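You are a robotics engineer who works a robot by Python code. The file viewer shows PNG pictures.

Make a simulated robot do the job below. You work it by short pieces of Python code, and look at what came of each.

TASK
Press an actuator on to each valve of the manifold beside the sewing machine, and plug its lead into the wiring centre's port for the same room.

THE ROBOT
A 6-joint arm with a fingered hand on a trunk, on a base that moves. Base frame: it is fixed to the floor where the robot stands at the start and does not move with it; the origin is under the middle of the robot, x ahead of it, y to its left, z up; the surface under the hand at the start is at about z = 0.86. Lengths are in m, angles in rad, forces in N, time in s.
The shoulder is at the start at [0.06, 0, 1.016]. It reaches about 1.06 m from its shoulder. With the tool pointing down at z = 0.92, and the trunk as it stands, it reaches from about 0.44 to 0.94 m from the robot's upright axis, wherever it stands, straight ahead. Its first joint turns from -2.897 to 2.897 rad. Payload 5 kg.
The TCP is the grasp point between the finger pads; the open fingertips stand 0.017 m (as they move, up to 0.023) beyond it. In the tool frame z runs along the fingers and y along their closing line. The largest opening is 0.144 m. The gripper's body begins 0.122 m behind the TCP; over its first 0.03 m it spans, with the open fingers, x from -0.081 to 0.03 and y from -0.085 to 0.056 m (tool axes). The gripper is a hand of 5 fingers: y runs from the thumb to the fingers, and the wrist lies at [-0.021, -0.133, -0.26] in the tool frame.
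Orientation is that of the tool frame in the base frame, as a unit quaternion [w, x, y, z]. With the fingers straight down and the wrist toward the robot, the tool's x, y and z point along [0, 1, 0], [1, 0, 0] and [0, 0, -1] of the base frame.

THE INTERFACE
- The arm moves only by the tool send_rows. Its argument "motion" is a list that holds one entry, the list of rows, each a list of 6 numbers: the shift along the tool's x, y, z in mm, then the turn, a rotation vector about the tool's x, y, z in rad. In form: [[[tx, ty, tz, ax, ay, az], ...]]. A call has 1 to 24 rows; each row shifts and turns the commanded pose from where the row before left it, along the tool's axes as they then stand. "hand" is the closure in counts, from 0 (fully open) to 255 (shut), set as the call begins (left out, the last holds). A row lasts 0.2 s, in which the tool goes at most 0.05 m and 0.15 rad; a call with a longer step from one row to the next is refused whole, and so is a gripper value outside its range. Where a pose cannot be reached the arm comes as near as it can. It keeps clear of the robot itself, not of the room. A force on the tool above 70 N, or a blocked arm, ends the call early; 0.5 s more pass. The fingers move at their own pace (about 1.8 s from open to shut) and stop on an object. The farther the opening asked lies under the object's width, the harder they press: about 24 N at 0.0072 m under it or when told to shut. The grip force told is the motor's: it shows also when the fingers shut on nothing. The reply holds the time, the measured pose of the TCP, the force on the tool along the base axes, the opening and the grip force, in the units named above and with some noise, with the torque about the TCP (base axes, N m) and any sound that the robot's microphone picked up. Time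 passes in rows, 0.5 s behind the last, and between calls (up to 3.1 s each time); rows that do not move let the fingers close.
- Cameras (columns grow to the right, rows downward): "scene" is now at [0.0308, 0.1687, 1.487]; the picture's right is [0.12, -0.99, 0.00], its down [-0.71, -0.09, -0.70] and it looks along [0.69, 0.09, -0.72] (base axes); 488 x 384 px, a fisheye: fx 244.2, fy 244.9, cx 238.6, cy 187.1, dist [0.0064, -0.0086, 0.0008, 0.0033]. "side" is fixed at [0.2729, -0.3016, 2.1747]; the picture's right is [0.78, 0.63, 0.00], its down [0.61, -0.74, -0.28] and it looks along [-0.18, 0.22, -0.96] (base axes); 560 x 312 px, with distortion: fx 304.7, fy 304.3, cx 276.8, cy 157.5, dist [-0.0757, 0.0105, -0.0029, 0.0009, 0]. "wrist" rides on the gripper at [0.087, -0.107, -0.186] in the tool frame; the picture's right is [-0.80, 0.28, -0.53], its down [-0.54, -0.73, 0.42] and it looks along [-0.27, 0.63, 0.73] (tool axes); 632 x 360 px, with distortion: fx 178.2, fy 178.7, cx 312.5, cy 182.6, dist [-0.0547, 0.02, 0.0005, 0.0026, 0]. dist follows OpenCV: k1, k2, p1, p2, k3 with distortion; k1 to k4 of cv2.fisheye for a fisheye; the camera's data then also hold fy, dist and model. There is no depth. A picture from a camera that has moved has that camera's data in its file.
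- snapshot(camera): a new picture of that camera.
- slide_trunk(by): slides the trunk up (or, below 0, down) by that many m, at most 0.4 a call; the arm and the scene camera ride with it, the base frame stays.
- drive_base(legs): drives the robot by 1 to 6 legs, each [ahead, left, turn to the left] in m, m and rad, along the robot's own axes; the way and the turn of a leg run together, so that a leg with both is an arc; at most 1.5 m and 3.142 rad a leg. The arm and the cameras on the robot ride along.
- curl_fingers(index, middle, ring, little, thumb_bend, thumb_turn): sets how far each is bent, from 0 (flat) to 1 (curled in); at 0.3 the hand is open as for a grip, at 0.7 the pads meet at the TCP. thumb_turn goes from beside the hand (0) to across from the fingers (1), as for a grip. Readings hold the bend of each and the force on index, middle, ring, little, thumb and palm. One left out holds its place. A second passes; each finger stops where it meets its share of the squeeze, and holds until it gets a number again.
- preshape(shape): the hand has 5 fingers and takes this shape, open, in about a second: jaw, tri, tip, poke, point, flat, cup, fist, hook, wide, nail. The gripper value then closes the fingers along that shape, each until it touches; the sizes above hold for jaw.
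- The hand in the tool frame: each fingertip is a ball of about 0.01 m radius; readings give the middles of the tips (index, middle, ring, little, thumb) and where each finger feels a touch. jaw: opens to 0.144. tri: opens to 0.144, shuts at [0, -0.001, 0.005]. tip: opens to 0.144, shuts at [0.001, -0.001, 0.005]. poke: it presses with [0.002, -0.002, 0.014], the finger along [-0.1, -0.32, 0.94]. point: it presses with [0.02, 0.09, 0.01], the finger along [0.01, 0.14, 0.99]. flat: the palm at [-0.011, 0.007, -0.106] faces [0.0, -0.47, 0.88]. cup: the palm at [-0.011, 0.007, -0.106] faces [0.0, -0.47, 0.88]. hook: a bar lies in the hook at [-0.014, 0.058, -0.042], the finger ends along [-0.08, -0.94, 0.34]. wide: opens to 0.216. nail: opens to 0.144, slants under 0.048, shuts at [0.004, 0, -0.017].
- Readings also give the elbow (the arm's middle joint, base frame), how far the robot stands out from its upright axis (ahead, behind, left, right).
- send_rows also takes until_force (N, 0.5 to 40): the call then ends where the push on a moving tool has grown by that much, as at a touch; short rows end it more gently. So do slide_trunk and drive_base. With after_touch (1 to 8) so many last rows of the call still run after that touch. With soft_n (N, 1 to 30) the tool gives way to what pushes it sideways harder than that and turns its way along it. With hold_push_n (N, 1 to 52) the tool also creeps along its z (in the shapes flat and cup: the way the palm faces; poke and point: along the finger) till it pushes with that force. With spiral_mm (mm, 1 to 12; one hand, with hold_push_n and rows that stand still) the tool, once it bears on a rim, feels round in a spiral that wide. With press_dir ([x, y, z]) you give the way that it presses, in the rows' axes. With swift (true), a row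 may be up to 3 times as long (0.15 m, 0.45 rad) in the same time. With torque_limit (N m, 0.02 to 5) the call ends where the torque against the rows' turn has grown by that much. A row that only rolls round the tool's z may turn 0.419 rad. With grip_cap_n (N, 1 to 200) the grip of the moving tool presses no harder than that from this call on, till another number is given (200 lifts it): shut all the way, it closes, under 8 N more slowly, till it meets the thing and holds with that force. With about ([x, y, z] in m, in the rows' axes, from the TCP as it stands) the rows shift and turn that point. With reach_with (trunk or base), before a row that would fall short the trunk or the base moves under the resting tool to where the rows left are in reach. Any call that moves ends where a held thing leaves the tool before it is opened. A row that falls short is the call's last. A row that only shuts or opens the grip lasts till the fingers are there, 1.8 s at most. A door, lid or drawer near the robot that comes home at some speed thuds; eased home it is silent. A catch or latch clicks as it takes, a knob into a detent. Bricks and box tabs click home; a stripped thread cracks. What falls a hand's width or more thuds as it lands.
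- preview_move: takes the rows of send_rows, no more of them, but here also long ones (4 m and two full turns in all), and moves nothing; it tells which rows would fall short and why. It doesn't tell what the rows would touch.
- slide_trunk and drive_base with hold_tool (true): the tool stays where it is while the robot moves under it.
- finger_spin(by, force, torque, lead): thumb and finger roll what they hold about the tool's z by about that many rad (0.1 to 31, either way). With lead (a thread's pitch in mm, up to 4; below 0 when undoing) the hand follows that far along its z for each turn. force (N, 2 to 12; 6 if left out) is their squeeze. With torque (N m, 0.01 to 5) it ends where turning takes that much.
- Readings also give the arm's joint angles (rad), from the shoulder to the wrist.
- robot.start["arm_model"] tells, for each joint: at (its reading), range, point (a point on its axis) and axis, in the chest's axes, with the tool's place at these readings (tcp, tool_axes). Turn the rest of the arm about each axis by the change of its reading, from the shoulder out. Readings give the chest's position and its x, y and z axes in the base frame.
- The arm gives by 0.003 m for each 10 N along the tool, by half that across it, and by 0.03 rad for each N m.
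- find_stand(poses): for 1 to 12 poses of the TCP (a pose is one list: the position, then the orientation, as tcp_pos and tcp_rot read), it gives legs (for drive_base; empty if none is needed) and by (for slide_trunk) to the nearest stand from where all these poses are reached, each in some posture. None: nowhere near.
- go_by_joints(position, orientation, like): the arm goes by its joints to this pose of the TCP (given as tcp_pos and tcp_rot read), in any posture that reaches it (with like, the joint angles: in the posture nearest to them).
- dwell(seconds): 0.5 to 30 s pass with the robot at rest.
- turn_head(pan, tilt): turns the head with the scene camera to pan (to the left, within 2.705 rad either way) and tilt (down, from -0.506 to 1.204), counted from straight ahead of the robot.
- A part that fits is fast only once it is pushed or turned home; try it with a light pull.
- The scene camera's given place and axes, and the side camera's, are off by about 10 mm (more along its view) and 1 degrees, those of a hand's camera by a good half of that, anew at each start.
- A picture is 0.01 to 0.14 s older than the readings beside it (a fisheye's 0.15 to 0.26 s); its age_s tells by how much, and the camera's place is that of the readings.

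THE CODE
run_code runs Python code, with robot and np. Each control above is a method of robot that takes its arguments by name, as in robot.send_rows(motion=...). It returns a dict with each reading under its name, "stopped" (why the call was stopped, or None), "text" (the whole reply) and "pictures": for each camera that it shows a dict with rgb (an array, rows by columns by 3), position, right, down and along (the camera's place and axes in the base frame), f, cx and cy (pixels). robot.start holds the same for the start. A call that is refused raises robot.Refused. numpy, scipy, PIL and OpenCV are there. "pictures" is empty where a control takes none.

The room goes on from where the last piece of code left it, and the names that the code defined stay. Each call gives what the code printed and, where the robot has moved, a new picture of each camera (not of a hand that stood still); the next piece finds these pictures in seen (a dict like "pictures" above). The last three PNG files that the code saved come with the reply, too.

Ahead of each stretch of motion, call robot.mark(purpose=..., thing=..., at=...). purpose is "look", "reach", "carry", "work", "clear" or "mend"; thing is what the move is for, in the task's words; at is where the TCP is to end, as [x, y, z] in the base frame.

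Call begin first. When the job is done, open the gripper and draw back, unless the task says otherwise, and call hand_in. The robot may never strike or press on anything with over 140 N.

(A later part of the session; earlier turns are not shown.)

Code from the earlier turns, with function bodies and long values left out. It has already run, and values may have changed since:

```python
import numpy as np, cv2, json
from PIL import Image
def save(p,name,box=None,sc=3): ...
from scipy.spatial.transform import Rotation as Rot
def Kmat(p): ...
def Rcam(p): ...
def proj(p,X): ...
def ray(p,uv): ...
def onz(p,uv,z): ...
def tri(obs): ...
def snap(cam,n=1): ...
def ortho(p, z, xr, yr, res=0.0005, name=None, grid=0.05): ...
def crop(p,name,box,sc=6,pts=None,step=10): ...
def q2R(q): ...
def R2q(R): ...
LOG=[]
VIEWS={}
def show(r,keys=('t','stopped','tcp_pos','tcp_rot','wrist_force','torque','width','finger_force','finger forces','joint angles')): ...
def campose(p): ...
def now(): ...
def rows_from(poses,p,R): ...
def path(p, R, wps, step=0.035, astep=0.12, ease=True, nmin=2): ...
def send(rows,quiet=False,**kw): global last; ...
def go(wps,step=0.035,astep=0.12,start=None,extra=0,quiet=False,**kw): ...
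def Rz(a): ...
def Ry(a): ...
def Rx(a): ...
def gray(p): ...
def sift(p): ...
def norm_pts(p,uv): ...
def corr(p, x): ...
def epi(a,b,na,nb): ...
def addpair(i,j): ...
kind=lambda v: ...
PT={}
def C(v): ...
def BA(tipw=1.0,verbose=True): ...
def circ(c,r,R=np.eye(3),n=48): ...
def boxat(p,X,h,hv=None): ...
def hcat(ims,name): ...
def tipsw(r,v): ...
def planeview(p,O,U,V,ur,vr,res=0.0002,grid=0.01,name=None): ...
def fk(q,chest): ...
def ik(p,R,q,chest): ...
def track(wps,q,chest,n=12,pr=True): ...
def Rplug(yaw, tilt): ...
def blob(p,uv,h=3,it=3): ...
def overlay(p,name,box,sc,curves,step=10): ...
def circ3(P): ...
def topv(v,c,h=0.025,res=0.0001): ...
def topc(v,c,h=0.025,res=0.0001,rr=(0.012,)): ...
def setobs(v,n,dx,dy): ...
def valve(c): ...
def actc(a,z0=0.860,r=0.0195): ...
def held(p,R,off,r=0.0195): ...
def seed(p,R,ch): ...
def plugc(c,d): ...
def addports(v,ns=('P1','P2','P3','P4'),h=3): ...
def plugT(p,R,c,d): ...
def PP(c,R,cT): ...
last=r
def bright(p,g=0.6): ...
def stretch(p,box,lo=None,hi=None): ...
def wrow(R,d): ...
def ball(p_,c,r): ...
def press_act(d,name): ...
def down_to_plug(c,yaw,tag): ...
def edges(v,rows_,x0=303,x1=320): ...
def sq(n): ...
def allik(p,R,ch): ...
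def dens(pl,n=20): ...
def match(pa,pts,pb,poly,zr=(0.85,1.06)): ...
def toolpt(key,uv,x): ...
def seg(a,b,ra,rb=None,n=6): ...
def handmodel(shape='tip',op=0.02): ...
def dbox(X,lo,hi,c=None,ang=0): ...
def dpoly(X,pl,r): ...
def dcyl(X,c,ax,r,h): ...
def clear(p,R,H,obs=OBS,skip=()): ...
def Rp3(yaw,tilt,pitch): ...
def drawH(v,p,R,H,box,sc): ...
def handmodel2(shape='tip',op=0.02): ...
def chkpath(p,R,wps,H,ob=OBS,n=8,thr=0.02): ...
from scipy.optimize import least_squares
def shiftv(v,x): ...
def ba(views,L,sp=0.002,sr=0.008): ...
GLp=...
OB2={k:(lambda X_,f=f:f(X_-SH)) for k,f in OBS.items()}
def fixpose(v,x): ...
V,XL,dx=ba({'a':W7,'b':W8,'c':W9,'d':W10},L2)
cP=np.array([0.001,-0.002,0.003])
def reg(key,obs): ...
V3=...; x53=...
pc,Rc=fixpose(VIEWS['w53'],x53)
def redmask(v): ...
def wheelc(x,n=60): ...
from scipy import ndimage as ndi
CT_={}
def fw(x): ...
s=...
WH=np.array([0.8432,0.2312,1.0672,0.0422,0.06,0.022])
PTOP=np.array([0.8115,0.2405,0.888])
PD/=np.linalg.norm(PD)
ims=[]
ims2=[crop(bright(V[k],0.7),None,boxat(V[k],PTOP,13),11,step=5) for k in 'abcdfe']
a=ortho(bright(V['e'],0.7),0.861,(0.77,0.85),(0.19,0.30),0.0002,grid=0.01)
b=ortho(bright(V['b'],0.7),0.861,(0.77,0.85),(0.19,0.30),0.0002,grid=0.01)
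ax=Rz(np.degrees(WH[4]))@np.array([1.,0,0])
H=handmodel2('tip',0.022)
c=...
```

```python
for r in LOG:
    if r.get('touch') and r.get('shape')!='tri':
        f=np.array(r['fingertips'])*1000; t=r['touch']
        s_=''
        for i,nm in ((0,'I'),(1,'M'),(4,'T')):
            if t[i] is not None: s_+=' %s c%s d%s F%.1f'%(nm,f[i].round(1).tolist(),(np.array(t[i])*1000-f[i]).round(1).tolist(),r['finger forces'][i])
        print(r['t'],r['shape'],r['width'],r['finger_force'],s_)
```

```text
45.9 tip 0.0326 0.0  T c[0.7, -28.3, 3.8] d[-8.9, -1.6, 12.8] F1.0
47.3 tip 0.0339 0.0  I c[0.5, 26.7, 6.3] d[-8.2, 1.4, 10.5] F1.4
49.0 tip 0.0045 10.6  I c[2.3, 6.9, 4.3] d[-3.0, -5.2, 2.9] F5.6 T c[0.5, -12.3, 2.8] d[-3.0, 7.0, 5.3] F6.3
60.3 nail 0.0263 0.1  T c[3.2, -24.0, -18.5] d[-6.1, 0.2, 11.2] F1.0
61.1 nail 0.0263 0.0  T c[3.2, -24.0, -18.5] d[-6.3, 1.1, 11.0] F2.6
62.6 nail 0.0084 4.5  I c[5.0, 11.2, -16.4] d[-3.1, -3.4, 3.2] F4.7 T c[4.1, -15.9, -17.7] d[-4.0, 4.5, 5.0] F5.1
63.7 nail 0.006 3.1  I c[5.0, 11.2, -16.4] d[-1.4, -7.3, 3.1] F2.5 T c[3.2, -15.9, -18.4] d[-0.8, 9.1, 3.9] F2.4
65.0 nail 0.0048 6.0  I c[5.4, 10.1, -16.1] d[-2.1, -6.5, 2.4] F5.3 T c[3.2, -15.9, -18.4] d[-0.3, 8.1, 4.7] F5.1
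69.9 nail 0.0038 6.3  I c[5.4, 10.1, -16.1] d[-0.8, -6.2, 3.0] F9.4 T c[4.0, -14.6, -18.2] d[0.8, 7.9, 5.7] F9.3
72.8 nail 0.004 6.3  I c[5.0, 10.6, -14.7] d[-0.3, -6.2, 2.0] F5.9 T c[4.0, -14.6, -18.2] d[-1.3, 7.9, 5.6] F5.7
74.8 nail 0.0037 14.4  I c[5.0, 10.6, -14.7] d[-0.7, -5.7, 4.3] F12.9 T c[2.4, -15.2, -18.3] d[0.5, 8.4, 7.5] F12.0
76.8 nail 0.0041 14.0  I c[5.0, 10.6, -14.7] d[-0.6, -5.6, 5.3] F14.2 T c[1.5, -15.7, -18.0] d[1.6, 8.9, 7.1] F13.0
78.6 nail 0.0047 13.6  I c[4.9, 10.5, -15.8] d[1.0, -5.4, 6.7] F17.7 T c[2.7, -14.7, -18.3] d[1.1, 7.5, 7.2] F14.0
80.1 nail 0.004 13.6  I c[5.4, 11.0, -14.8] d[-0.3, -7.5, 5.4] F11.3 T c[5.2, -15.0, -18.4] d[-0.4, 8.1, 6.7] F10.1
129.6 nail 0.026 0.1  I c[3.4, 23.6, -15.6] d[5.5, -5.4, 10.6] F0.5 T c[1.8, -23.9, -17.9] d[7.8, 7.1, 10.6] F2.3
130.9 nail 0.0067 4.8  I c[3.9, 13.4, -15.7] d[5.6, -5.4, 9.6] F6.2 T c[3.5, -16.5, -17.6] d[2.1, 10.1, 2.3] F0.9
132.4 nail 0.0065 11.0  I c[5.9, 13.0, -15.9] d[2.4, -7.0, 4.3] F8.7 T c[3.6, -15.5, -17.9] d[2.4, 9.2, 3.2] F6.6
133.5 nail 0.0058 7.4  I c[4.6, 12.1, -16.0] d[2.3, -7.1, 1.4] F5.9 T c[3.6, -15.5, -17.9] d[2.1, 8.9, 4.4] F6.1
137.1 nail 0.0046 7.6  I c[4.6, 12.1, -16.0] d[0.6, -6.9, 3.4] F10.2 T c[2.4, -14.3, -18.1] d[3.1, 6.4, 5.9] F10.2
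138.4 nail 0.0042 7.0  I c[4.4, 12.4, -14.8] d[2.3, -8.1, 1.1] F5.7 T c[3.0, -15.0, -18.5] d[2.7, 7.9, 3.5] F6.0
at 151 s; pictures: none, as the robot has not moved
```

```python
H=handmodel2('tip',0.022); XB=np.array([0.8117,0.2405,0.879]); res=[]
ob=dict(OB2); ob['glead']=lambda X_:dpoly(X_,GLp[1:],0.002); ob.pop('blead'); ob.pop('table')
marg={'wheel':0.003,'machine':0.001,'wc':-0.001,'bplug':0.002,'V':0.001,'cap':-0.001,'socket':0,'glead':-0.007}
for yaw in range(-70,-45,3):
    for tilt in range(-6,5,1):
        for pitch in range(-12,5,2):
            R=Rp3(yaw,tilt,pitch); c=clear(XB-R@cP,R,H,ob)
            res.append((round(min(v[0]-marg[k] for k,v in c.items()),4),yaw,tilt,pitch,{k:(round(v[0]*1000),v[1]) for k,v in c.items() if v[0]<0.016}))
res.sort(key=lambda t:-t[0])
for r_ in res[:8]: print(r_)
RB=Rp3(*res[0][1:4]); wB=PP(XB,RB,cP)
print(((GLp-wB[0])@RB).round(3))
wm=PP((0.8075,0.240,0.903),Rp3(-64,-8,3),cP)
chkpath(pc,Rc,[wm,wB],H,ob,thr=0.02)
track([wm,wB],np.array(last['joint angles']),np.array(last['chest position']));
```

```text
(np.float64(0.0044), -49, -6, 2, {'wheel': (7, 'palm'), 'machine': (6, 'palm'), 'wc': (3, 'ttip'), 'bplug': (14, 'curl'), 'cap': (7, 'thumb'), 'glead': (-2, 'curl')})
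(np.float64(0.0038), -52, -6, 2, {'wheel': (8, 'palm'), 'machine': (8, 'palm'), 'wc': (3, 'curl'), 'bplug': (12, 'curl'), 'cap': (8, 'thumb'), 'glead': (-3, 'curl')})
(np.float64(0.0037), -52, -6, 4, {'wheel': (7, 'palm'), 'machine': (5, 'palm'), 'wc': (3, 'curl'), 'bplug': (15, 'curl'), 'cap': (11, 'thumb'), 'glead': (-1, 'curl')})
(np.float64(0.0035), -52, -5, 2, {'wheel': (7, 'palm'), 'machine': (6, 'palm'), 'wc': (4, 'curl'), 'bplug': (14, 'curl'), 'cap': (9, 'thumb'), 'glead': (-3, 'curl')})
(np.float64(0.0035), -52, -1, -4, {'wheel': (7, 'palm'), 'machine': (7, 'palm'), 'wc': (7, 'ttip'), 'bplug': (13, 'curl'), 'cap': (7, 'thumb'), 'glead': (-3, 'curl')})
(np.float64(0.0033), -49, -4, 0, {'wheel': (6, 'palm'), 'machine': (6, 'palm'), 'wc': (4, 'ttip'), 'bplug': (15, 'curl'), 'cap': (6, 'thumb'), 'glead': (-4, 'curl')})
(np.float64(0.0033), -49, -1, -4, {'wheel': (7, 'palm'), 'machine': (6, 'palm'), 'wc': (5, 'ttip'), 'bplug': (15, 'curl'), 'cap': (5, 'thumb'), 'glead': (-4, 'curl')})
(np.float64(0.0032), -58, -2, -2, {'wheel': (6, 'palm'), 'machine': (9, 'palm'), 'wc': (4, 'curl'), 'bplug': (10, 'curl'), 'cap': (12, 'thumb'), 'glead': (-4, 'curl')})
[[ 0.003 -0.003 -0.007]
 [ 0.005 -0.004 -0.019]
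 [ 0.001 -0.006 -0.03 ]
 [-0.005 -0.009 -0.046]
 [-0.011 -0.012 -0.056]
 [-0.015 -0.017 -0.067]
 [-0.018 -0.024 -0.079]
 [-0.019 -0.036 -0.09 ]
 [-0.018 -0.045 -0.096]
 [-0.013 -0.059 -0.097]
 [-0.008 -0.072 -0.098]
 [-0.01  -0.098 -0.091]
 [-0.011 -0.128 -0.075]]
[0.807 0.237 0.906] {'wc': (5, 'ttip', np.float64(0.38)), 'bplug': (10, 'curl', np.float64(1.0)), 'glead': (4, 'curl', np.float64(1.0)), 'wheel': (9, 'palm', np.float64(1.0)), 'cap': (17, 'thumb', np.float64(1.0))}
[0.812 0.238 0.882] {'wheel': (6, 'palm', np.float64(0.5)), 'machine': (6, 'palm', np.float64(1.0)), 'wc': (3, 'ttip', np.float64(1.0)), 'bplug': (11, 'curl', np.float64(0.12)), 'cap': (7, 'thumb', np.float64(1.0)), 'glead': (-2, 'curl', np.float64(1.0))}
[0.8072 0.2375 0.9057] [-0.46  0.97  0.92 -1.05  1.42  1.44] sv 0.063 min 0.062 err 0.0000 
[0.8121 0.2381 0.8818] [-0.44  0.93  1.05 -1.    1.18  1.34] sv 0.073 min 0.064 err 0.0000
at 151 s; pictures: none, as the robot has not moved
```

```python
RB=Rp3(-57,-2,-3); wB=PP(XB,RB,cP); wm=PP((0.8085,0.240,0.906),Rp3(-66,-7,4),cP)
chkpath(pc,Rc,[wm,wB],H,ob,thr=0.016)
robot.mark(purpose='mend',thing='grey KITCHEN plug behind the wiring centre',at=[float(x) for x in wB[0].round(3)])
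rows=path(pc,Rc,[wm,wB],step=0.005,astep=0.05); print(len(rows))
r=send(rows,hand=215,grip_cap_n=200,until_force=5); print(r['fingertips'],r.get('touch'))
VIEWS['w54']=snap('wrist',16)
hcat([crop(bright(VIEWS['w54'],0.65),None,(275,185,345,255),11,step=10),crop(bright(VIEWS['w54'],0.8),None,(160,120,420,360),3,step=20)],'a.png')
```

```text
[0.808 0.237 0.909] {'wc': (6, 'ttip', np.float64(0.38)), 'bplug': (13, 'curl', np.float64(1.0)), 'glead': (6, 'ttip', np.float64(0.12)), 'wheel': (6, 'palm', np.float64(1.0))}
[0.812 0.238 0.882] {'wheel': (4, 'palm', np.float64(0.5)), 'wc': (4, 'curl', np.float64(1.0)), 'bplug': (10, 'curl', np.float64(1.0)), 'glead': (-4, 'curl', np.float64(1.0)), 'machine': (10, 'palm', np.float64(1.0)), 'cap': (10, 'thumb', np.float64(1.0))}
12
t : 154.1
stopped : None
tcp_pos : [0.8133, 0.2386, 0.8812]
tcp_rot : [0.022, 0.959, 0.282, 0.024]
wrist_force : [0.7, 0.6, 0.3]
torque : [-0.08, 0.1, 0.02]
width : 0.0219
finger_force : 0.0
finger forces : [0.0, 0.0, 0.0, 0.0, 0.0, 0.0]
joint angles : [-0.487, 1.08, 0.0, 0.794, -1.173, 1.497, 1.297]
  + joints allow a turn about the tool's z of : [0.175, -1.047]
[[0.0014, 0.0212, 0.0062], [-0.0129, -0.0049, -0.0679], [-0.0363, -0.01, -0.0784], [-0.0511, -0.0121, -0.0866], [-0.0003, -0.0234, 0.0053]] None
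at 154 s; pictures: scene, wrist, side, a.png
```

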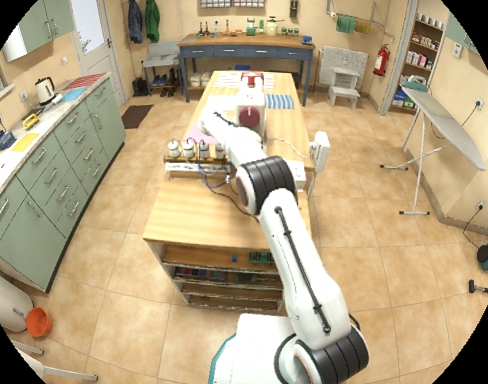

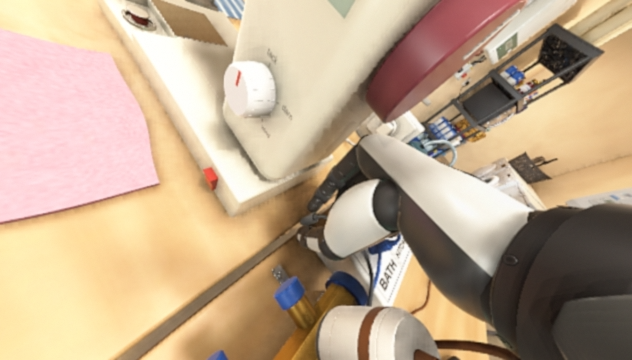

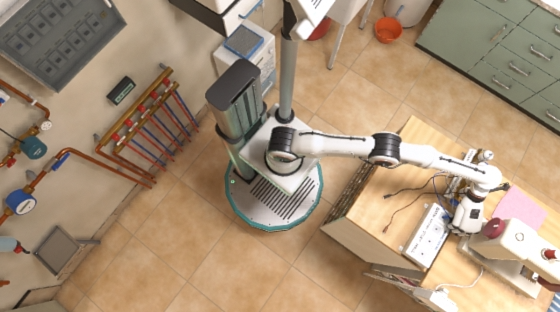

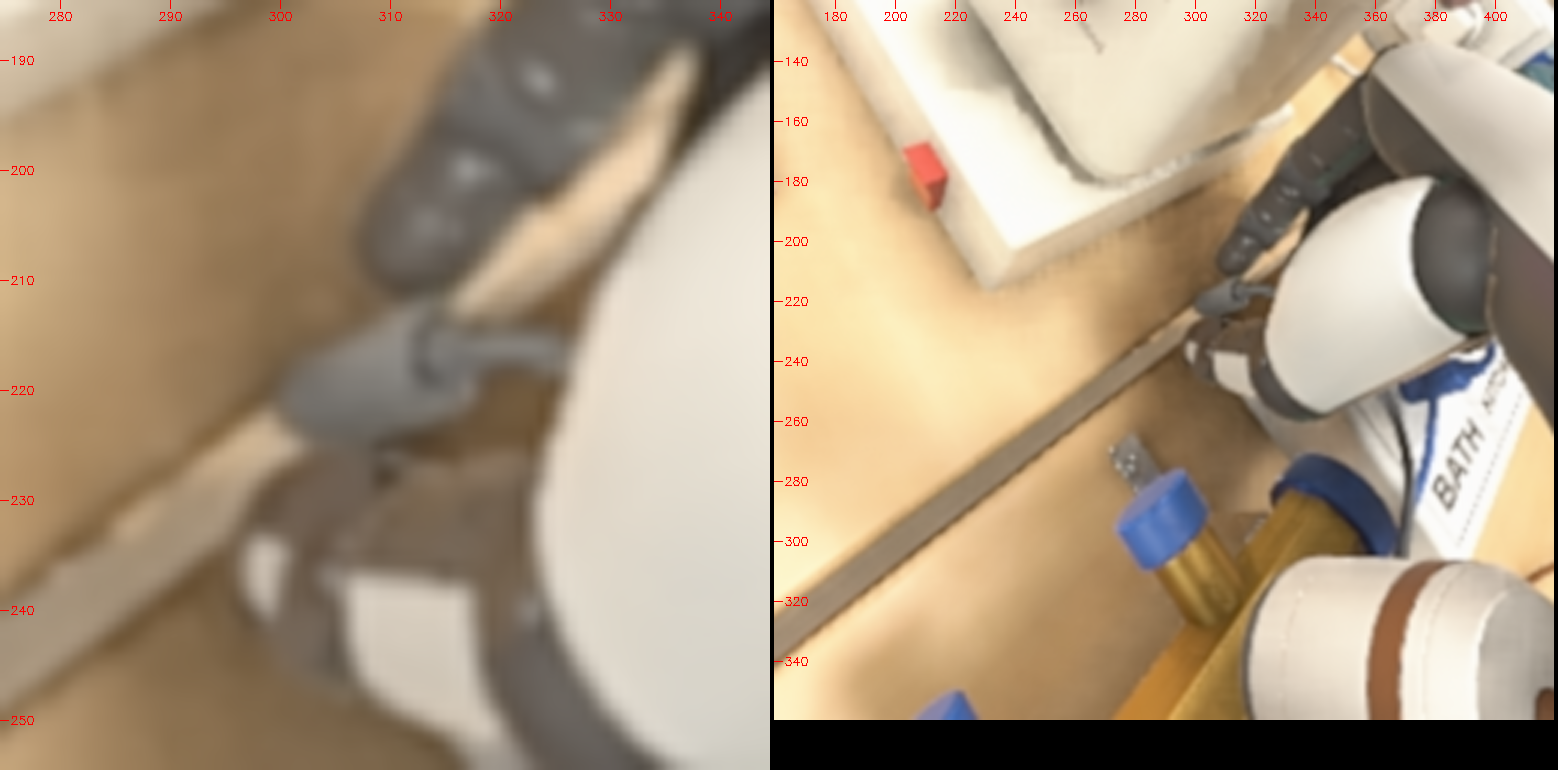

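```python
W14=C('w54'); ph,Rh=campose(VIEWS['w54'])
V4_,x54=reg('w54',[(XL[3],(238.3,203)),(XL[4],(232.3,217)),(XL[5],(202.7,170.5)),(XL[16],(270.3,268.5)),(XL[17],(278.3,263.5))])
pc,Rc=fixpose(VIEWS['w54'],x54); print(pc,ph)
print('gap edges',[onz(V4_,uv,0.861).round(4) for uv in ((280,234.3),(283,243.5),(230,273),(234,281.5))])
out=[]
for zb in (0.856,0.859,0.862):
    B=onz(V4_,(303.7,221.2),zb); d=ray(V4_,(313.5,217.3)); o=np.array(V4_['position']); t0=(B-o)@d; h2=0.028**2-np.sum((o+t0*d-B)**2); T=o+(t0-np.sqrt(max(h2,0)))*d
    Bt,Tt=Rc.T@(B-pc),Rc.T@(T-pc); s_=(0.005-Bt[2])/(Tt[2]-Bt[2])
    print(zb,'bottom',B.round(4),'top',T.round(4),'tool',Bt.round(4),Tt.round(4),'at pads',(Bt+s_*(Tt-Bt)).round(4),'frac',round(s_,2)); out.append((B,T))
B,T=out[1]; d=(B-T)/np.linalg.norm(B-T)
overlay(bright(V4_,0.65),'a.png',(285,200,335,245),16,plugc((B+T)/2,d)+[(pc+Rc@np.array(r['fingertips'][i]))[None] for i in (0,4)],step=5);
```

```text
w54 [-1.8  0.7  2.3  9.1  3.5  1.2] [[0.9, 0.3], [-1.5, -0.2], [0.0, -0.4], [0.2, 0.9], [0.4, -0.7]]
[0.8121 0.2396 0.8828] [0.8144 0.2372 0.8818]
gap edges [array([0.8158, 0.2801, 0.861 ]), array([0.804 , 0.2832, 0.861 ]), array([0.8106, 0.3509, 0.861 ]), array([0.8012, 0.3514, 0.861 ])]
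0.856 bottom [0.8129 0.2346 0.856 ] top [0.81   0.2365 0.8838] tool [-0.0031  0.0034  0.0269] [-0.0034  0.0014 -0.001 ] at pads [-0.0034  0.0018  0.005 ] frac 0.78
0.859 bottom [0.8129 0.2366 0.859 ] top [0.81   0.2388 0.8868] tool [-0.0019  0.0018  0.0239] [-0.002  -0.0003 -0.004 ] at pads [-0.002   0.0004  0.005 ] frac 0.68
0.862 bottom [0.8129 0.2387 0.862 ] top [0.8101 0.2411 0.8898] tool [-0.0007  0.0002  0.0209] [-0.0006 -0.0021 -0.0071] at pads [-0.0007 -0.0011  0.005 ] frac 0.57
at 154 s; pictures: a.png
```

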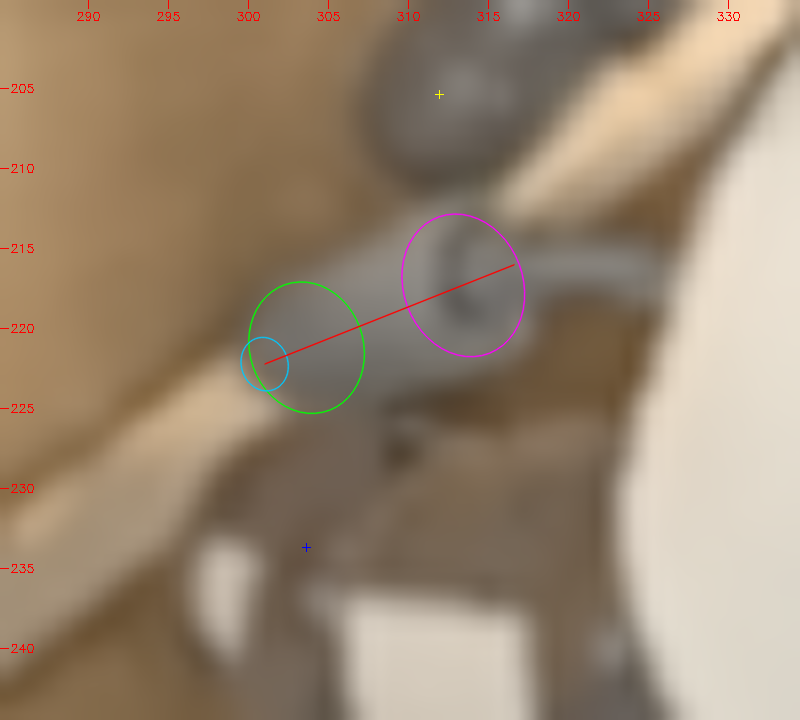

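```python
r=send([[-2.2,0,-3.0,0,0,0],[0.]*6],quiet=True)
r=send([[0.]*6]*3,hand=255,grip_cap_n=6)
def touchinfo(r):
    f=np.array(r['fingertips'])*1000; t=r.get('touch') or [None]*5
    for i,nm in ((0,'I'),(1,'M'),(4,'T')):
        if t[i] is not None: print('  ',nm,'c',f[i].round(1),'touch',(np.array(t[i])*1000).round(1),'d',(np.array(t[i])*1000-f[i]).round(1),'F',r['finger forces'][i])
touchinfo(r)
VIEWS['w55']=snap('wrist',16); touchinfo(VIEWS['w55']['read'] if 'read' in VIEWS['w55'] and 'fingertips' in VIEWS['w55']['read'] else r)
crop(bright(VIEWS['w55'],0.65),'a.png',(275,185,345,255),11,step=10);
```

```text
t : 156.6
stopped : None
tcp_pos : [0.8137, 0.2366, 0.8842]
tcp_rot : [0.023, 0.959, 0.281, 0.027]
wrist_force : [0.1, 0.5, 1.0]
torque : [0.0, -0.02, -0.04]
width : 0.0031
finger_force : 6.2
finger forces : [7.9, 0.1, 0.1, 0.1, 7.5, 0.0]
joint angles : [-0.489, 1.065, 0.0, 0.815, -1.173, 1.489, 1.309]
  + mean force : [0.43, 0.63, 0.4]
  + touch : [[0.0014, 0.0064, 0.0069], None, None, None, [0.0012, -0.0063, 0.0047]]
  + joints allow a turn about the tool's z of : [0.175, -1.047]
   I c [ 0.9 14.1  6.9] touch [1.4 6.4 6.9] d [ 0.5 -7.7  0. ] F 7.9
   T c [ -0.3 -15.8   4.5] touch [ 1.2 -6.3  4.7] d [1.5 9.5 0.2] F 7.5
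   I c [ 0.9 14.1  6.9] touch [1.4 6.4 6.9] d [ 0.5 -7.7  0. ] F 7.9
   T c [ -0.3 -15.8   4.5] touch [ 1.2 -6.3  4.7] d [1.5 9.5 0.2] F 7.5
at 157 s; pictures: scene, wrist, side, a.png
```

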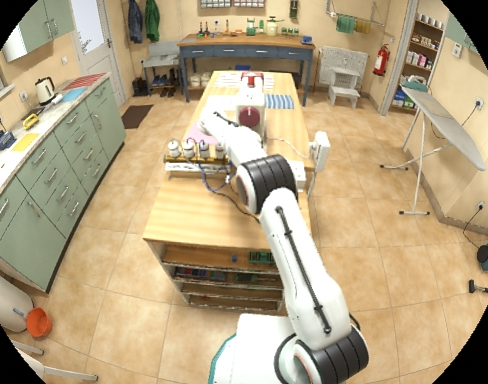

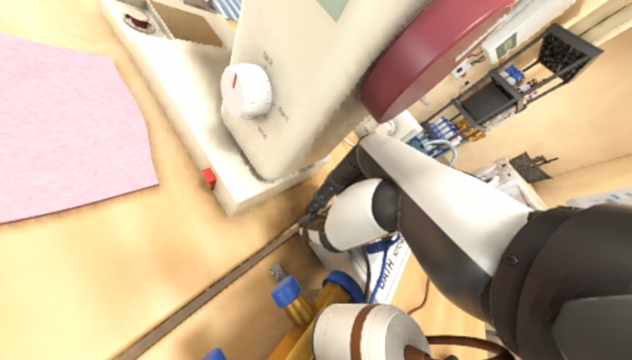

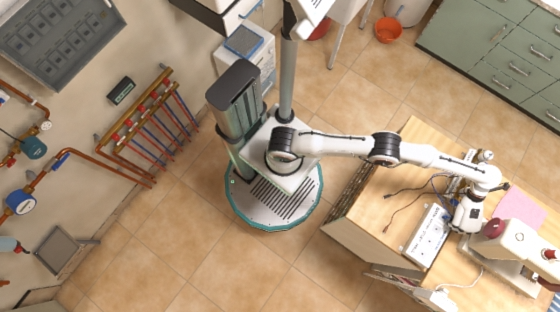

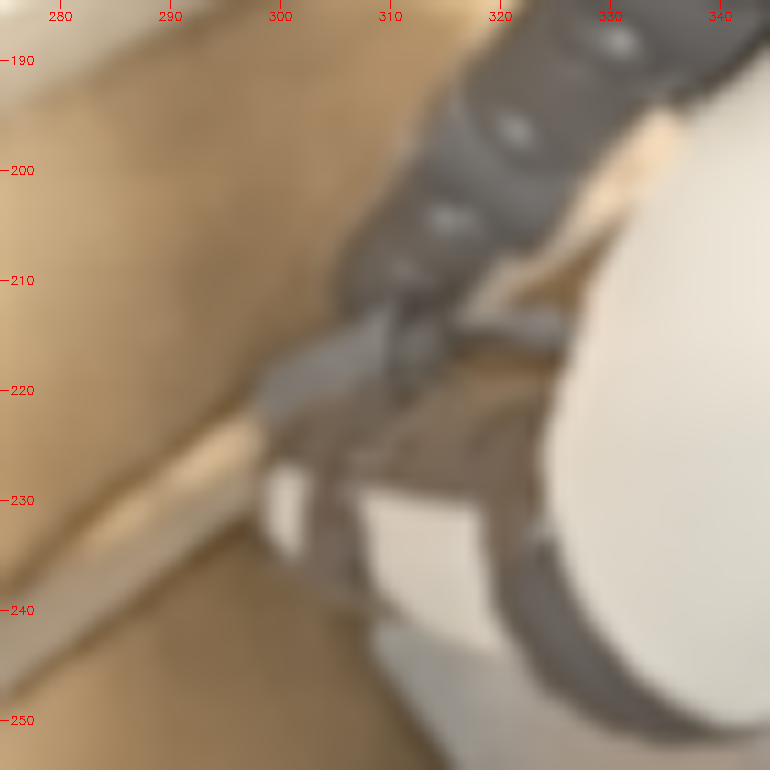

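```python
cG=np.array([0.0013,0.0,0.0058])
ph,Rh=campose(VIEWS['w55']); pc,Rc=fixpose(VIEWS['w55'],x54); print(pc+Rc@cG)
pad0=pc+Rc@cG
RI=Rp3(-57,0,-3)
wps=[PP(pad0+[-0.0005,0,0.009],Rp3(-59,-4,-1.5),cG),PP((0.806,0.239,0.908),Rp3(-66,-9,3),cG),PP((0.799,0.234,0.935),Rp3(-68,-11,6),cG),PP((0.788,0.205,0.968),Rp3(-64,-9,3),cG),PP((0.760,0.163,0.972),Rp3(-58,-2,-2),cG),PP((0.7424,0.1509,0.961),RI,cG)]
Hc=handmodel2('tip',0.008); Hc['plug']=seg((0.0013,0,0),(0.0013,0.002,0.035),0.0065,0.003)
ob=dict(OB2); ob.pop('blead'); ob.pop('glead'); ob.pop('table')
chkpath(pc,Rc,wps,Hc,ob,thr=0.016)
robot.mark(purpose='carry',thing='grey KITCHEN plug',at=[float(x) for x in wps[-1][0].round(3)])
rows1=path(pc,Rc,wps[:2],step=0.006,astep=0.05,ease=False)
rows2=path(wps[1][0],wps[1][1],wps[2:],step=0.014,astep=0.06); print(len(rows1),len(rows2))
```

```text
[0.8115 0.2397 0.8814]
[0.809 0.239 0.896] {'wheel': (3, 'palm', np.float64(1.0)), 'machine': (12, 'palm', np.float64(0.12)), 'wc': (7, 'ttip', np.float64(1.0)), 'bplug': (10, 'curl', np.float64(0.12)), 'cap': (13, 'thumb', np.float64(0.12))}
[0.804 0.238 0.914] {'wheel': (4, 'palm', np.float64(0.12)), 'wc': (6, 'ttip', np.float64(1.0)), 'bplug': (10, 'curl', np.float64(0.5))}
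[0.797 0.233 0.94 ] {'wheel': (12, 'palm', np.float64(0.12)), 'wc': (6, 'ttip', np.float64(0.12)), 'bplug': (11, 'curl', np.float64(0.12))}
[0.786 0.204 0.974] {'wc': (15, 'plug', np.float64(0.5))}
[0.759 0.162 0.978] {}
[0.741 0.15  0.967] {'wc': (13, 'plug', np.float64(1.0))}
5 12
at 157 s; pictures: none, as the robot has not moved
```

```python
wps[0]=PP(pad0+[-0.0012,0,0.009],Rp3(-60,-6,-2),cG); wps[1]=PP((0.8055,0.239,0.908),Rp3(-66,-11,2),cG)
chkpath(pc,Rc,wps[:3],Hc,ob,thr=0.016)
rows1=path(pc,Rc,wps[:2],step=0.006,astep=0.045,ease=False)
rows2=path(wps[1][0],wps[1][1],wps[2:],step=0.014,astep=0.06)
r=send(rows1+rows2+[[0.]*6],hand=255,grip_cap_n=10); touchinfo(r)
for k,cam in (('w56','wrist'),('sd56','side'),('sc56','scene')): VIEWS[k]=snap(cam,16)
a=crop(bright(VIEWS['w56'],0.65),None,(265,185,345,265),10,step=10); b=crop(C('sc56'),None,boxat(C('sc56'),PT['P2']+[0,0,0.02],20),14,step=10); c=crop(C('sd56'),None,boxat(C('sd56'),PT['P2']+[0,0,0.02],15),14,step=10); hcat([a,b,c],'a.png')
```

```text
[0.809 0.239 0.896] {'wheel': (5, 'palm', np.float64(0.12)), 'machine': (13, 'palm', np.float64(0.12)), 'wc': (7, 'ttip', np.float64(1.0)), 'bplug': (7, 'curl', np.float64(1.0)), 'cap': (13, 'thumb', np.float64(0.12))}
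[0.803 0.238 0.913] {'wheel': (8, 'palm', np.float64(0.12)), 'wc': (5, 'ttip', np.float64(1.0)), 'bplug': (6, 'curl', np.float64(0.38)), 'cap': (14, 'thumb', np.float64(0.12))}
[0.797 0.233 0.94 ] {'wheel': (16, 'palm', np.float64(0.12)), 'wc': (5, 'ttip', np.float64(0.12)), 'bplug': (9, 'curl', np.float64(0.12))}
t : 161.1
stopped : None
tcp_pos : [0.7438, 0.1479, 0.9641]
tcp_rot : [0.032, 0.958, 0.285, 0.006]
wrist_force : [-0.1, -0.8, -1.3]
torque : [-0.02, -0.01, -0.02]
width : 0.0035
finger_force : 10.2
finger forces : [11.6, 0.0, 0.0, 0.0, 11.7, 0.1]
joint angles : [-0.422, 0.66, 0.0, 1.318, -1.169, 1.384, 1.339]
  + touch : [[0.0011, 0.0067, 0.0066], None, None, None, [-0.0002, -0.0054, 0.0058]]
  + joints allow a turn about the tool's z of : [0.873, -1.047]
   I c [ 0.6 14.3  5.5] touch [1.1 6.7 6.6] d [ 0.5 -7.6  1.1] F 11.6
   T c [  0.3 -13.6   5.5] touch [-0.2 -5.4  5.8] d [-0.5  8.2  0.3] F 11.7
at 161 s; pictures: scene, wrist, side, a.png
```

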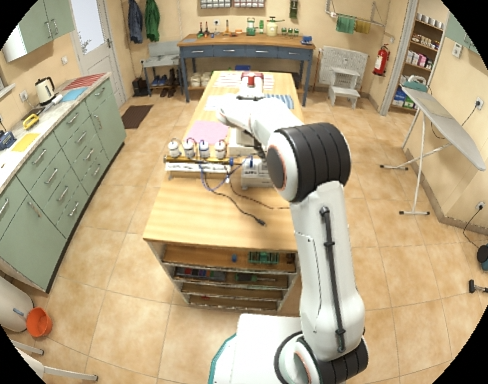

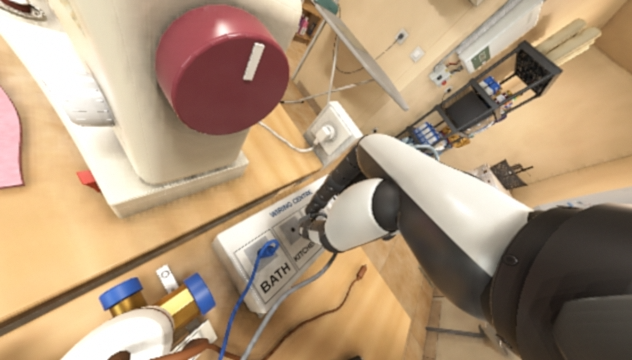

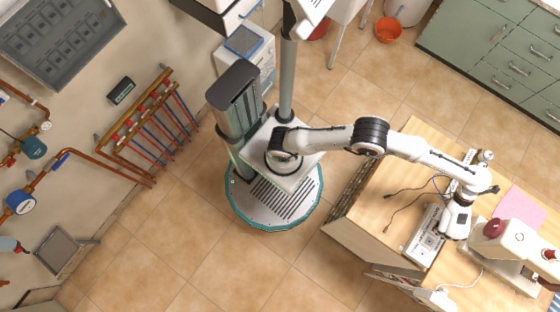

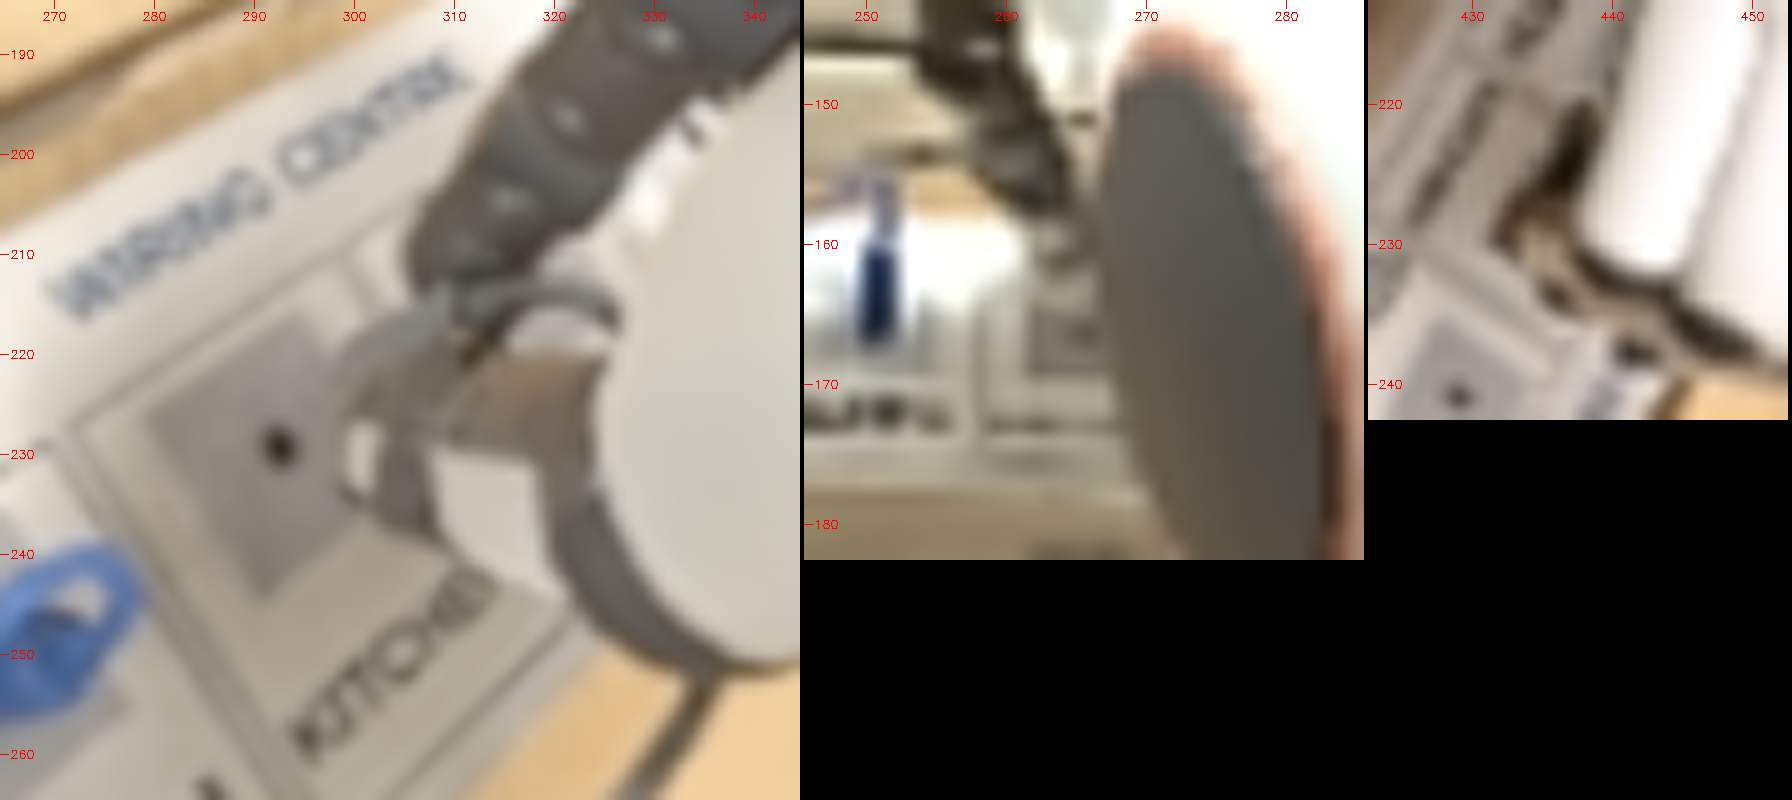

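```python
VIEWS['w56']=snap('wrist',40); VIEWS['sc56']=snap('scene',40)
def lv(v,lo,hi):
    q=dict(v); q['rgb']=np.clip((np.asarray(v['rgb'])-lo)/(hi-lo)*255,0,255); return q
print(np.asarray(VIEWS['w56']['rgb']).mean(2)[212:232,291:312].round().astype(int))
a=crop(lv(VIEWS['w56'],30,130),None,(285,205,325,240),20,step=5); b=crop(lv(VIEWS['w55'],20,110),None,(285,205,325,240),20,step=5); hcat([a,b],'a.png')
crop(lv(VIEWS['sc56'],20,200),'b.png',(252,148,272,172),30,step=2);
```

```text
[[156 150 141 139 144 154 160 157 145 141 150 166 174 154 105  56  43  48  48  40  33]
 [147 136 134 143 158 167 169 165 152 139 140 154 169 164 123  67  47  61  66  51  41]
 [135 138 146 156 165 169 169 167 159 145 135 143 160 166 136  86  67  79  84  61  54]
 [137 152 154 154 159 164 166 166 165 153 137 137 143 145 128  99  86  89  86  59  56]
 [148 149 142 137 144 155 161 165 168 160 139 129 118 108  99  93  90  88  82  55  49]
 [141 131 123 122 131 144 154 161 164 155 129 108  97  91  89  88  87  82  78  61  50]
 [123 117 116 118 122 132 145 152 142 119 100  92  90  89  88  88  84  74  73  78  66]
 [113 113 115 116 116 121 132 135 115  96  90  90  88  86  85  83  75  65  62  63  49]
 [111 112 114 115 112 112 118 116  99  92  91  91  89  85  79  72  65  60  58  52  33]
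 [109 110 112 112 108 106 108 104  93  93  91  87  83  79  73  65  61  60  59  53  38]
 [107 108 110 109 106 104 102  96  90  92  86  77  75  74  68  63  61  61  60  58  57]
 [105 106 107 106 104 104 100  94  91  86  75  67  70  71  66  63  63  62  61  65  73]
 [102 104 105 103 102 101 100  97  93  79  67  62  67  69  65  64  64  62  65  73  76]
 [100 102 103 101  98  97  98  96  87  73  62  65  68  67  65  66  68  67  74  78  73]
 [ 96  94  97  99  97  96  97  93  80  76  71  70  67  65  64  67  75  77  84  78  72]
 [ 82  71  76  89  96  97  97  93  89 107 113  97  75  63  60  64  72  76  79  68  67]
 [ 62  39  43  68  89  97  97  94 103 136 144 122  87  64  62  68  75  77  77  63  65]
 [ 53  23  22  52  82  96  98  94 108 147 153 121  83  63  63  71  83  95  98  82  79]
 [ 60  30  26  53  82  96  98  96 111 149 150 108  71  60  60  65  85 116 132 123 118]
 [ 77  57  52  71  90  97  98  98 113 148 148 100  63  59  57  58  80 123 152 158 154]]
at 161 s; pictures: a.png, b.png
```

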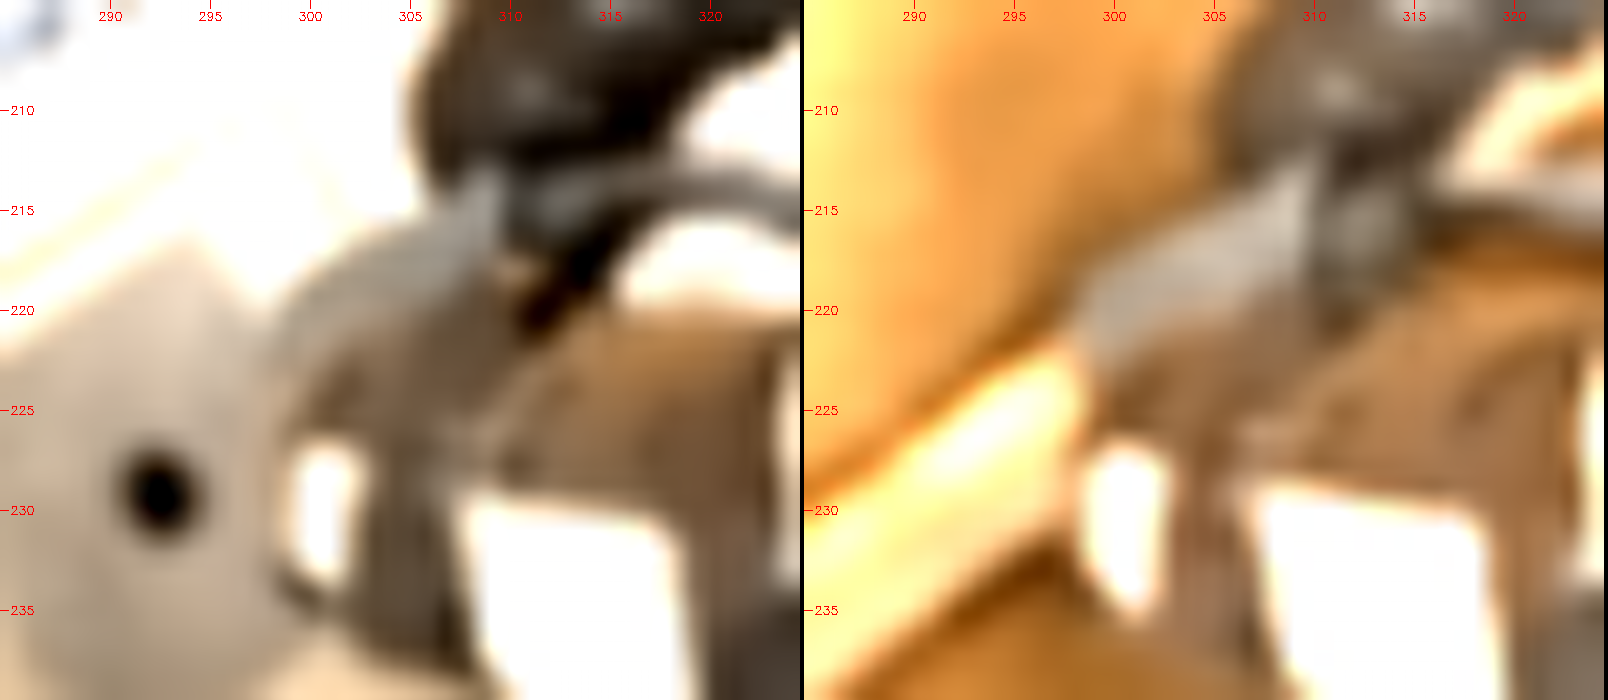

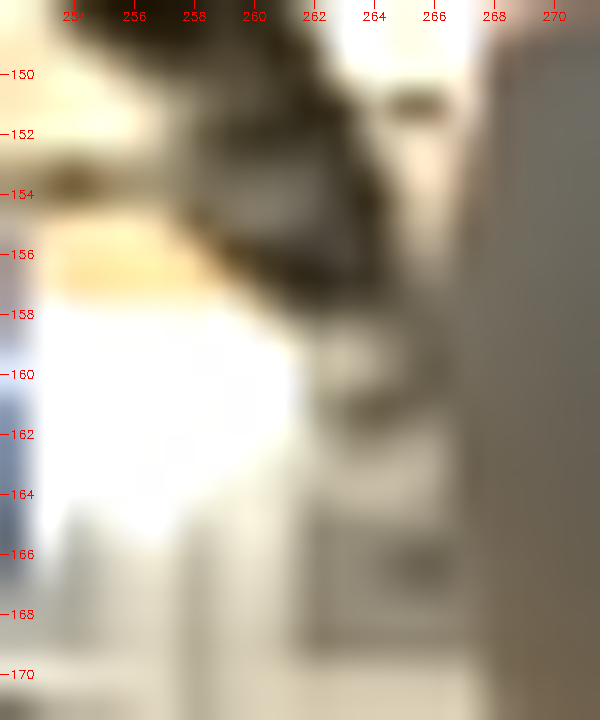

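```python
W16=C('w56'); ph,Rh=campose(VIEWS['w56']); print(ph,r['tcp_pos'])
hu=blob(W16,(292.5,229.2)); hole=onz(W16,hu,0.9158); print(hu,hole,PT['P2'])
print('square',[onz(W16,uv,0.9158).round(4) for uv in ((293.8,215.7),(278.8,225),(290.8,245.2))])
oT=Rh.T@(np.array(W16['position'])-ph)
def tray(uv,v=W16,R=Rh): return R.T@ray(v,uv)
pad=np.array([0.0008,0.0004,0.006])
for zf in (0.022,0.024,0.026,0.028):
    d=tray((301.3,221.3)); F=oT+d*(zf-oT[2])/d[2]; a=(F-pad)/np.linalg.norm(F-pad); tip=F+0.0085*a; sh=F-0.028*a
    print(zf,'front',F.round(4),'dir',a.round(3),'tip',tip.round(4),'shoulder px',proj(W16,ph+Rh@sh)[0].round(1),'relief px',proj(W16,ph+Rh@(sh-0.008*a))[0].round(1),'tip-hole world',(ph+Rh@tip-hole).round(4),'dirw',(Rh@a).round(3))
```

```text
[0.743  0.1488 0.9643] [0.7438, 0.1479, 0.9641]
(292.52, 229.27) [0.7418 0.1524 0.9158] [0.7424 0.1509 0.9158]
square [array([0.7586, 0.1373, 0.9158]), array([0.7581, 0.1689, 0.9158]), array([0.724 , 0.1688, 0.9158])]
0.022 front [ 0.0023 -0.0011  0.022 ] dir [ 0.092 -0.092  0.992] tip [ 0.0031 -0.0019  0.0304] shoulder px [313.4 215.2] relief px [317.3 213.3] tip-hole world [ 0.0038 -0.0021  0.018 ] dirw [ 0.058  0.068 -0.996]
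0.024 front [ 0.0015 -0.0001  0.024 ] dir [ 0.039 -0.026  0.999] tip [ 0.0018 -0.0003  0.0325] shoulder px [312.1 215.9] relief px [315.6 214.2] tip-hole world [ 0.0037 -0.0042  0.0161] dirw [ 0.05  -0.016 -0.999]
0.026 front [0.0007 0.001  0.026 ] dir [-0.004  0.028  1.   ] tip [0.0007 0.0012 0.0345] shoulder px [311.  216.5] relief px [314.1 214.9] tip-hole world [ 0.0036 -0.0062  0.0142] dirw [ 0.043 -0.084 -0.996]
0.028 front [-0.     0.002  0.028] dir [-0.039  0.071  0.997] tip [-0.0004  0.0026  0.0365] shoulder px [310.1 216.9] relief px [312.9 215.5] tip-hole world [ 0.0035 -0.008   0.0123] dirw [ 0.038 -0.139 -0.99 ]
at 161 s; pictures: none, as the robot has not moved
```

```python
def plugfit(zf,uvf=(301.3,221.3),pad=pad):
    d=tray(uvf); F=oT+d*(zf-oT[2])/d[2]; a=(F-pad)/np.linalg.norm(F-pad); return F,a,F+0.0085*a
F,aT,tipG=plugfit(0.0263)
def upright(R,aT,frac=1.0):
    a=R@aT; ax=np.cross(a,[0,0,-1.]); return Rot.from_rotvec(ax/np.linalg.norm(ax)*np.arcsin(np.linalg.norm(ax))*frac).as_matrix()@R
R3=upright(Rh,aT,0.9); w3=PP(hole+[0,0,0.0045],R3,tipG); print(w3[0]-ph)
robot.mark(purpose='work',thing='grey plug into the KITCHEN port',at=[float(x) for x in (w3[0]-[0,0,0.013]).round(3)])
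r=go([w3],step=0.004,astep=0.03,start=(ph,Rh),extra=2,hand=255,grip_cap_n=18); touchinfo(r)
for k,cam in (('w57','wrist'),('sc57','scene')): VIEWS[k]=snap(cam,32)
W17=C('w57'); ph,Rh=campose(VIEWS['w57']); print(ph,w3[0])
a=crop(lv(VIEWS['w57'],30,160),None,(285,205,325,240),18,step=5); b=overlay(lv(W17,30,160),None,(285,205,325,240),18,plugT(ph,Rh,F-0.014*aT,aT)+[hole[None]],step=5); hcat([a,b],'a.png')
crop(lv(VIEWS['sc57'],20,200),'b.png',(252,150,272,174),28,step=2);
```

```text
[-0.0022  0.0036 -0.0092]
t : 162.5
stopped : None
tcp_pos : [0.7413, 0.153, 0.9549]
tcp_rot : [-0.017, 0.958, 0.285, 0.0]
wrist_force : [-0.3, 0.0, 0.3]
torque : [-0.04, -0.01, 0.0]
width : 0.0034
finger_force : 18.0
finger forces : [19.7, 0.0, 0.0, 0.0, 19.5, 0.0]
joint angles : [-0.391, 0.654, 0.0, 1.316, -1.049, 1.335, 1.297]
  + mean force : [-0.15, 0.44, -0.06]
  + touch : [[0.0004, 0.0069, 0.0065], None, None, None, [0.0005, -0.0049, 0.0043]]
  + joints allow a turn about the tool's z of : [0.873, -1.047]
   I c [ 0.6 14.3  5.5] touch [0.4 6.9 6.5] d [-0.2 -7.4  1. ] F 19.7
   T c [  0.3 -13.6   5.5] touch [ 0.5 -4.9  4.3] d [ 0.2  8.7 -1.2] F 19.5
[0.7401 0.1521 0.9571] [0.7408 0.1524 0.9551]
at 163 s; pictures: scene, wrist, side, a.png, b.png
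```

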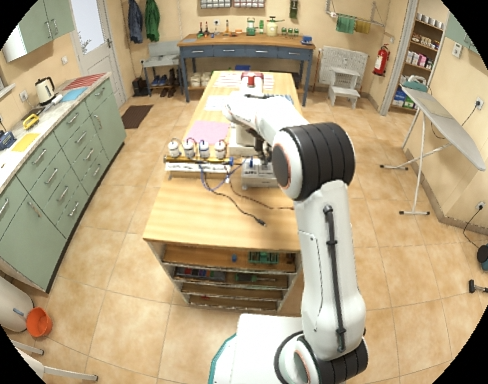

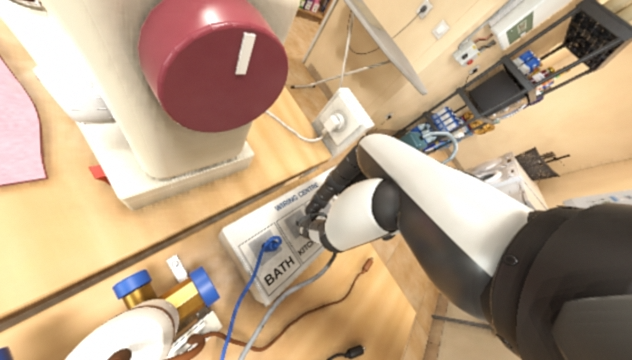

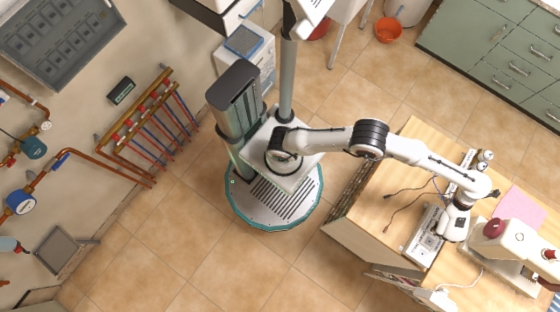

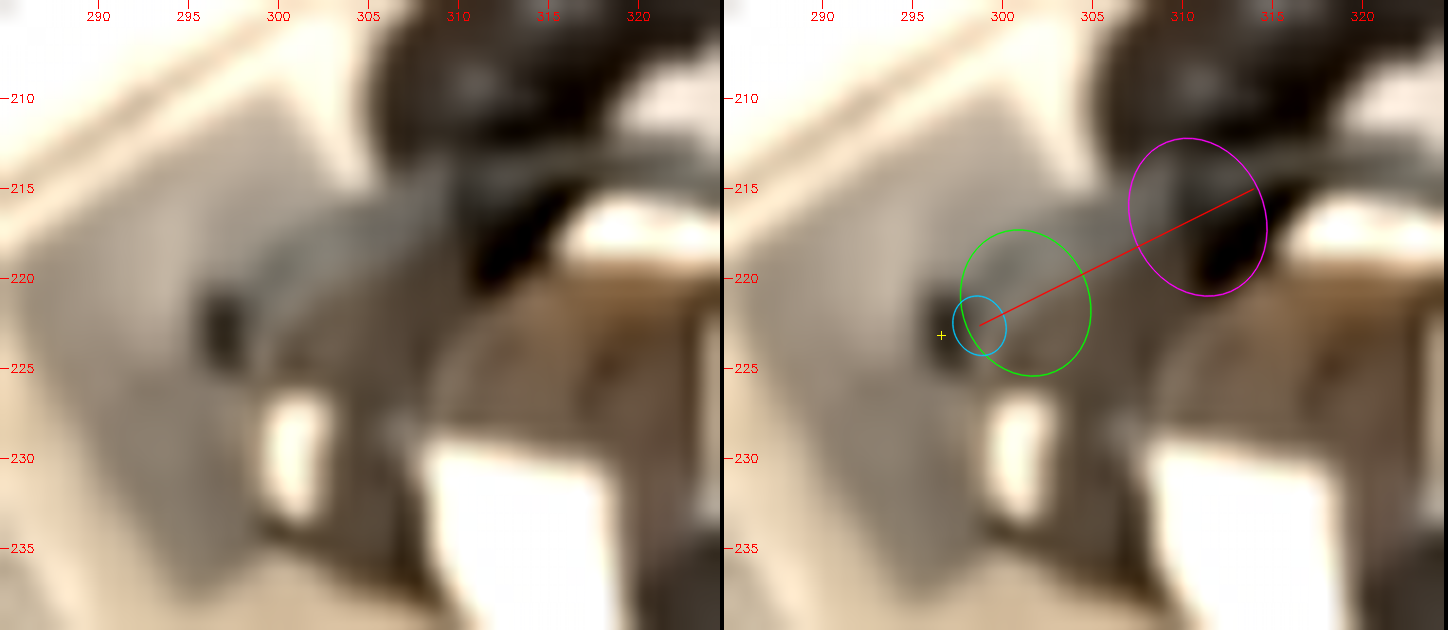

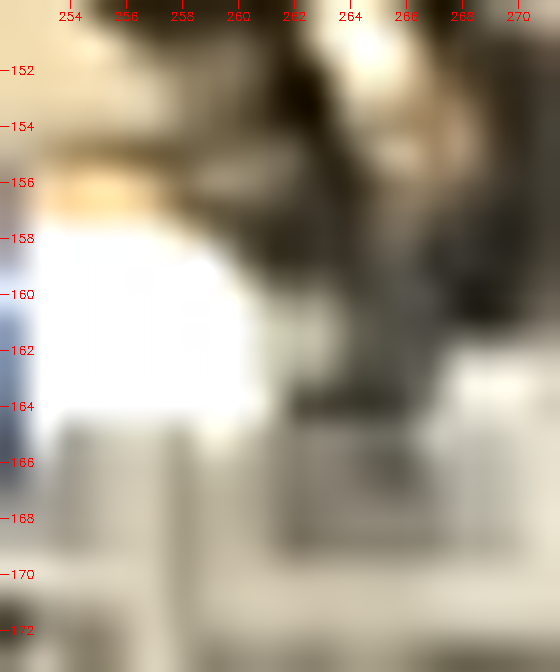

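```python
rows=[wrow(Rh,(0.0007,-0.0002,-0.0015))]+[wrow(Rh,(0,0,-0.0012))]*8
r=send(rows,until_force=3); touchinfo(r)
for k,cam in (('w58','wrist'),('sc58','scene')): VIEWS[k]=snap(cam,24)
a=crop(lv(VIEWS['w58'],30,160),None,(285,205,325,240),18,step=5); b=crop(lv(VIEWS['sc58'],20,200),None,(252,150,274,174),26,step=2); hcat([a,b],'a.png')
```

```text
t : 164.8
stopped : stopped in row 9: the force on the tool changed by as much as was asked; the commanded pose now lies on the row's line, as far along as the tool got
tcp_pos : [0.7422, 0.1512, 0.9467]
tcp_rot : [-0.014, 0.959, 0.284, 0.0]
wrist_force : [0.7, -3.4, -0.4]
torque : [-0.07, -0.04, 0.0]
width : 0.0039
finger_force : 17.7
finger forces : [20.7, 0.0, 0.1, 0.0, 18.3, 0.1]
joint angles : [-0.391, 0.663, 0.0, 1.323, -1.052, 1.321, 1.314]
  + touch : [[0.0013, 0.0072, 0.0058], None, None, None, [0.0002, -0.0042, 0.004]]
  + joints allow a turn about the tool's z of : [0.873, -1.047]
  + stopped in row 9 : the force on the tool changed by as much as was asked; the commanded pose now lies on the row's line, as far along as the tool got
   I c [ 0.6 14.3  5.5] touch [1.3 7.2 5.8] d [ 0.7 -7.1  0.3] F 20.7
   T c [  0.3 -13.6   5.5] touch [ 0.2 -4.2  4. ] d [-0.1  9.4 -1.5] F 18.3
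at 165 s; pictures: scene, wrist, side, a.png
```

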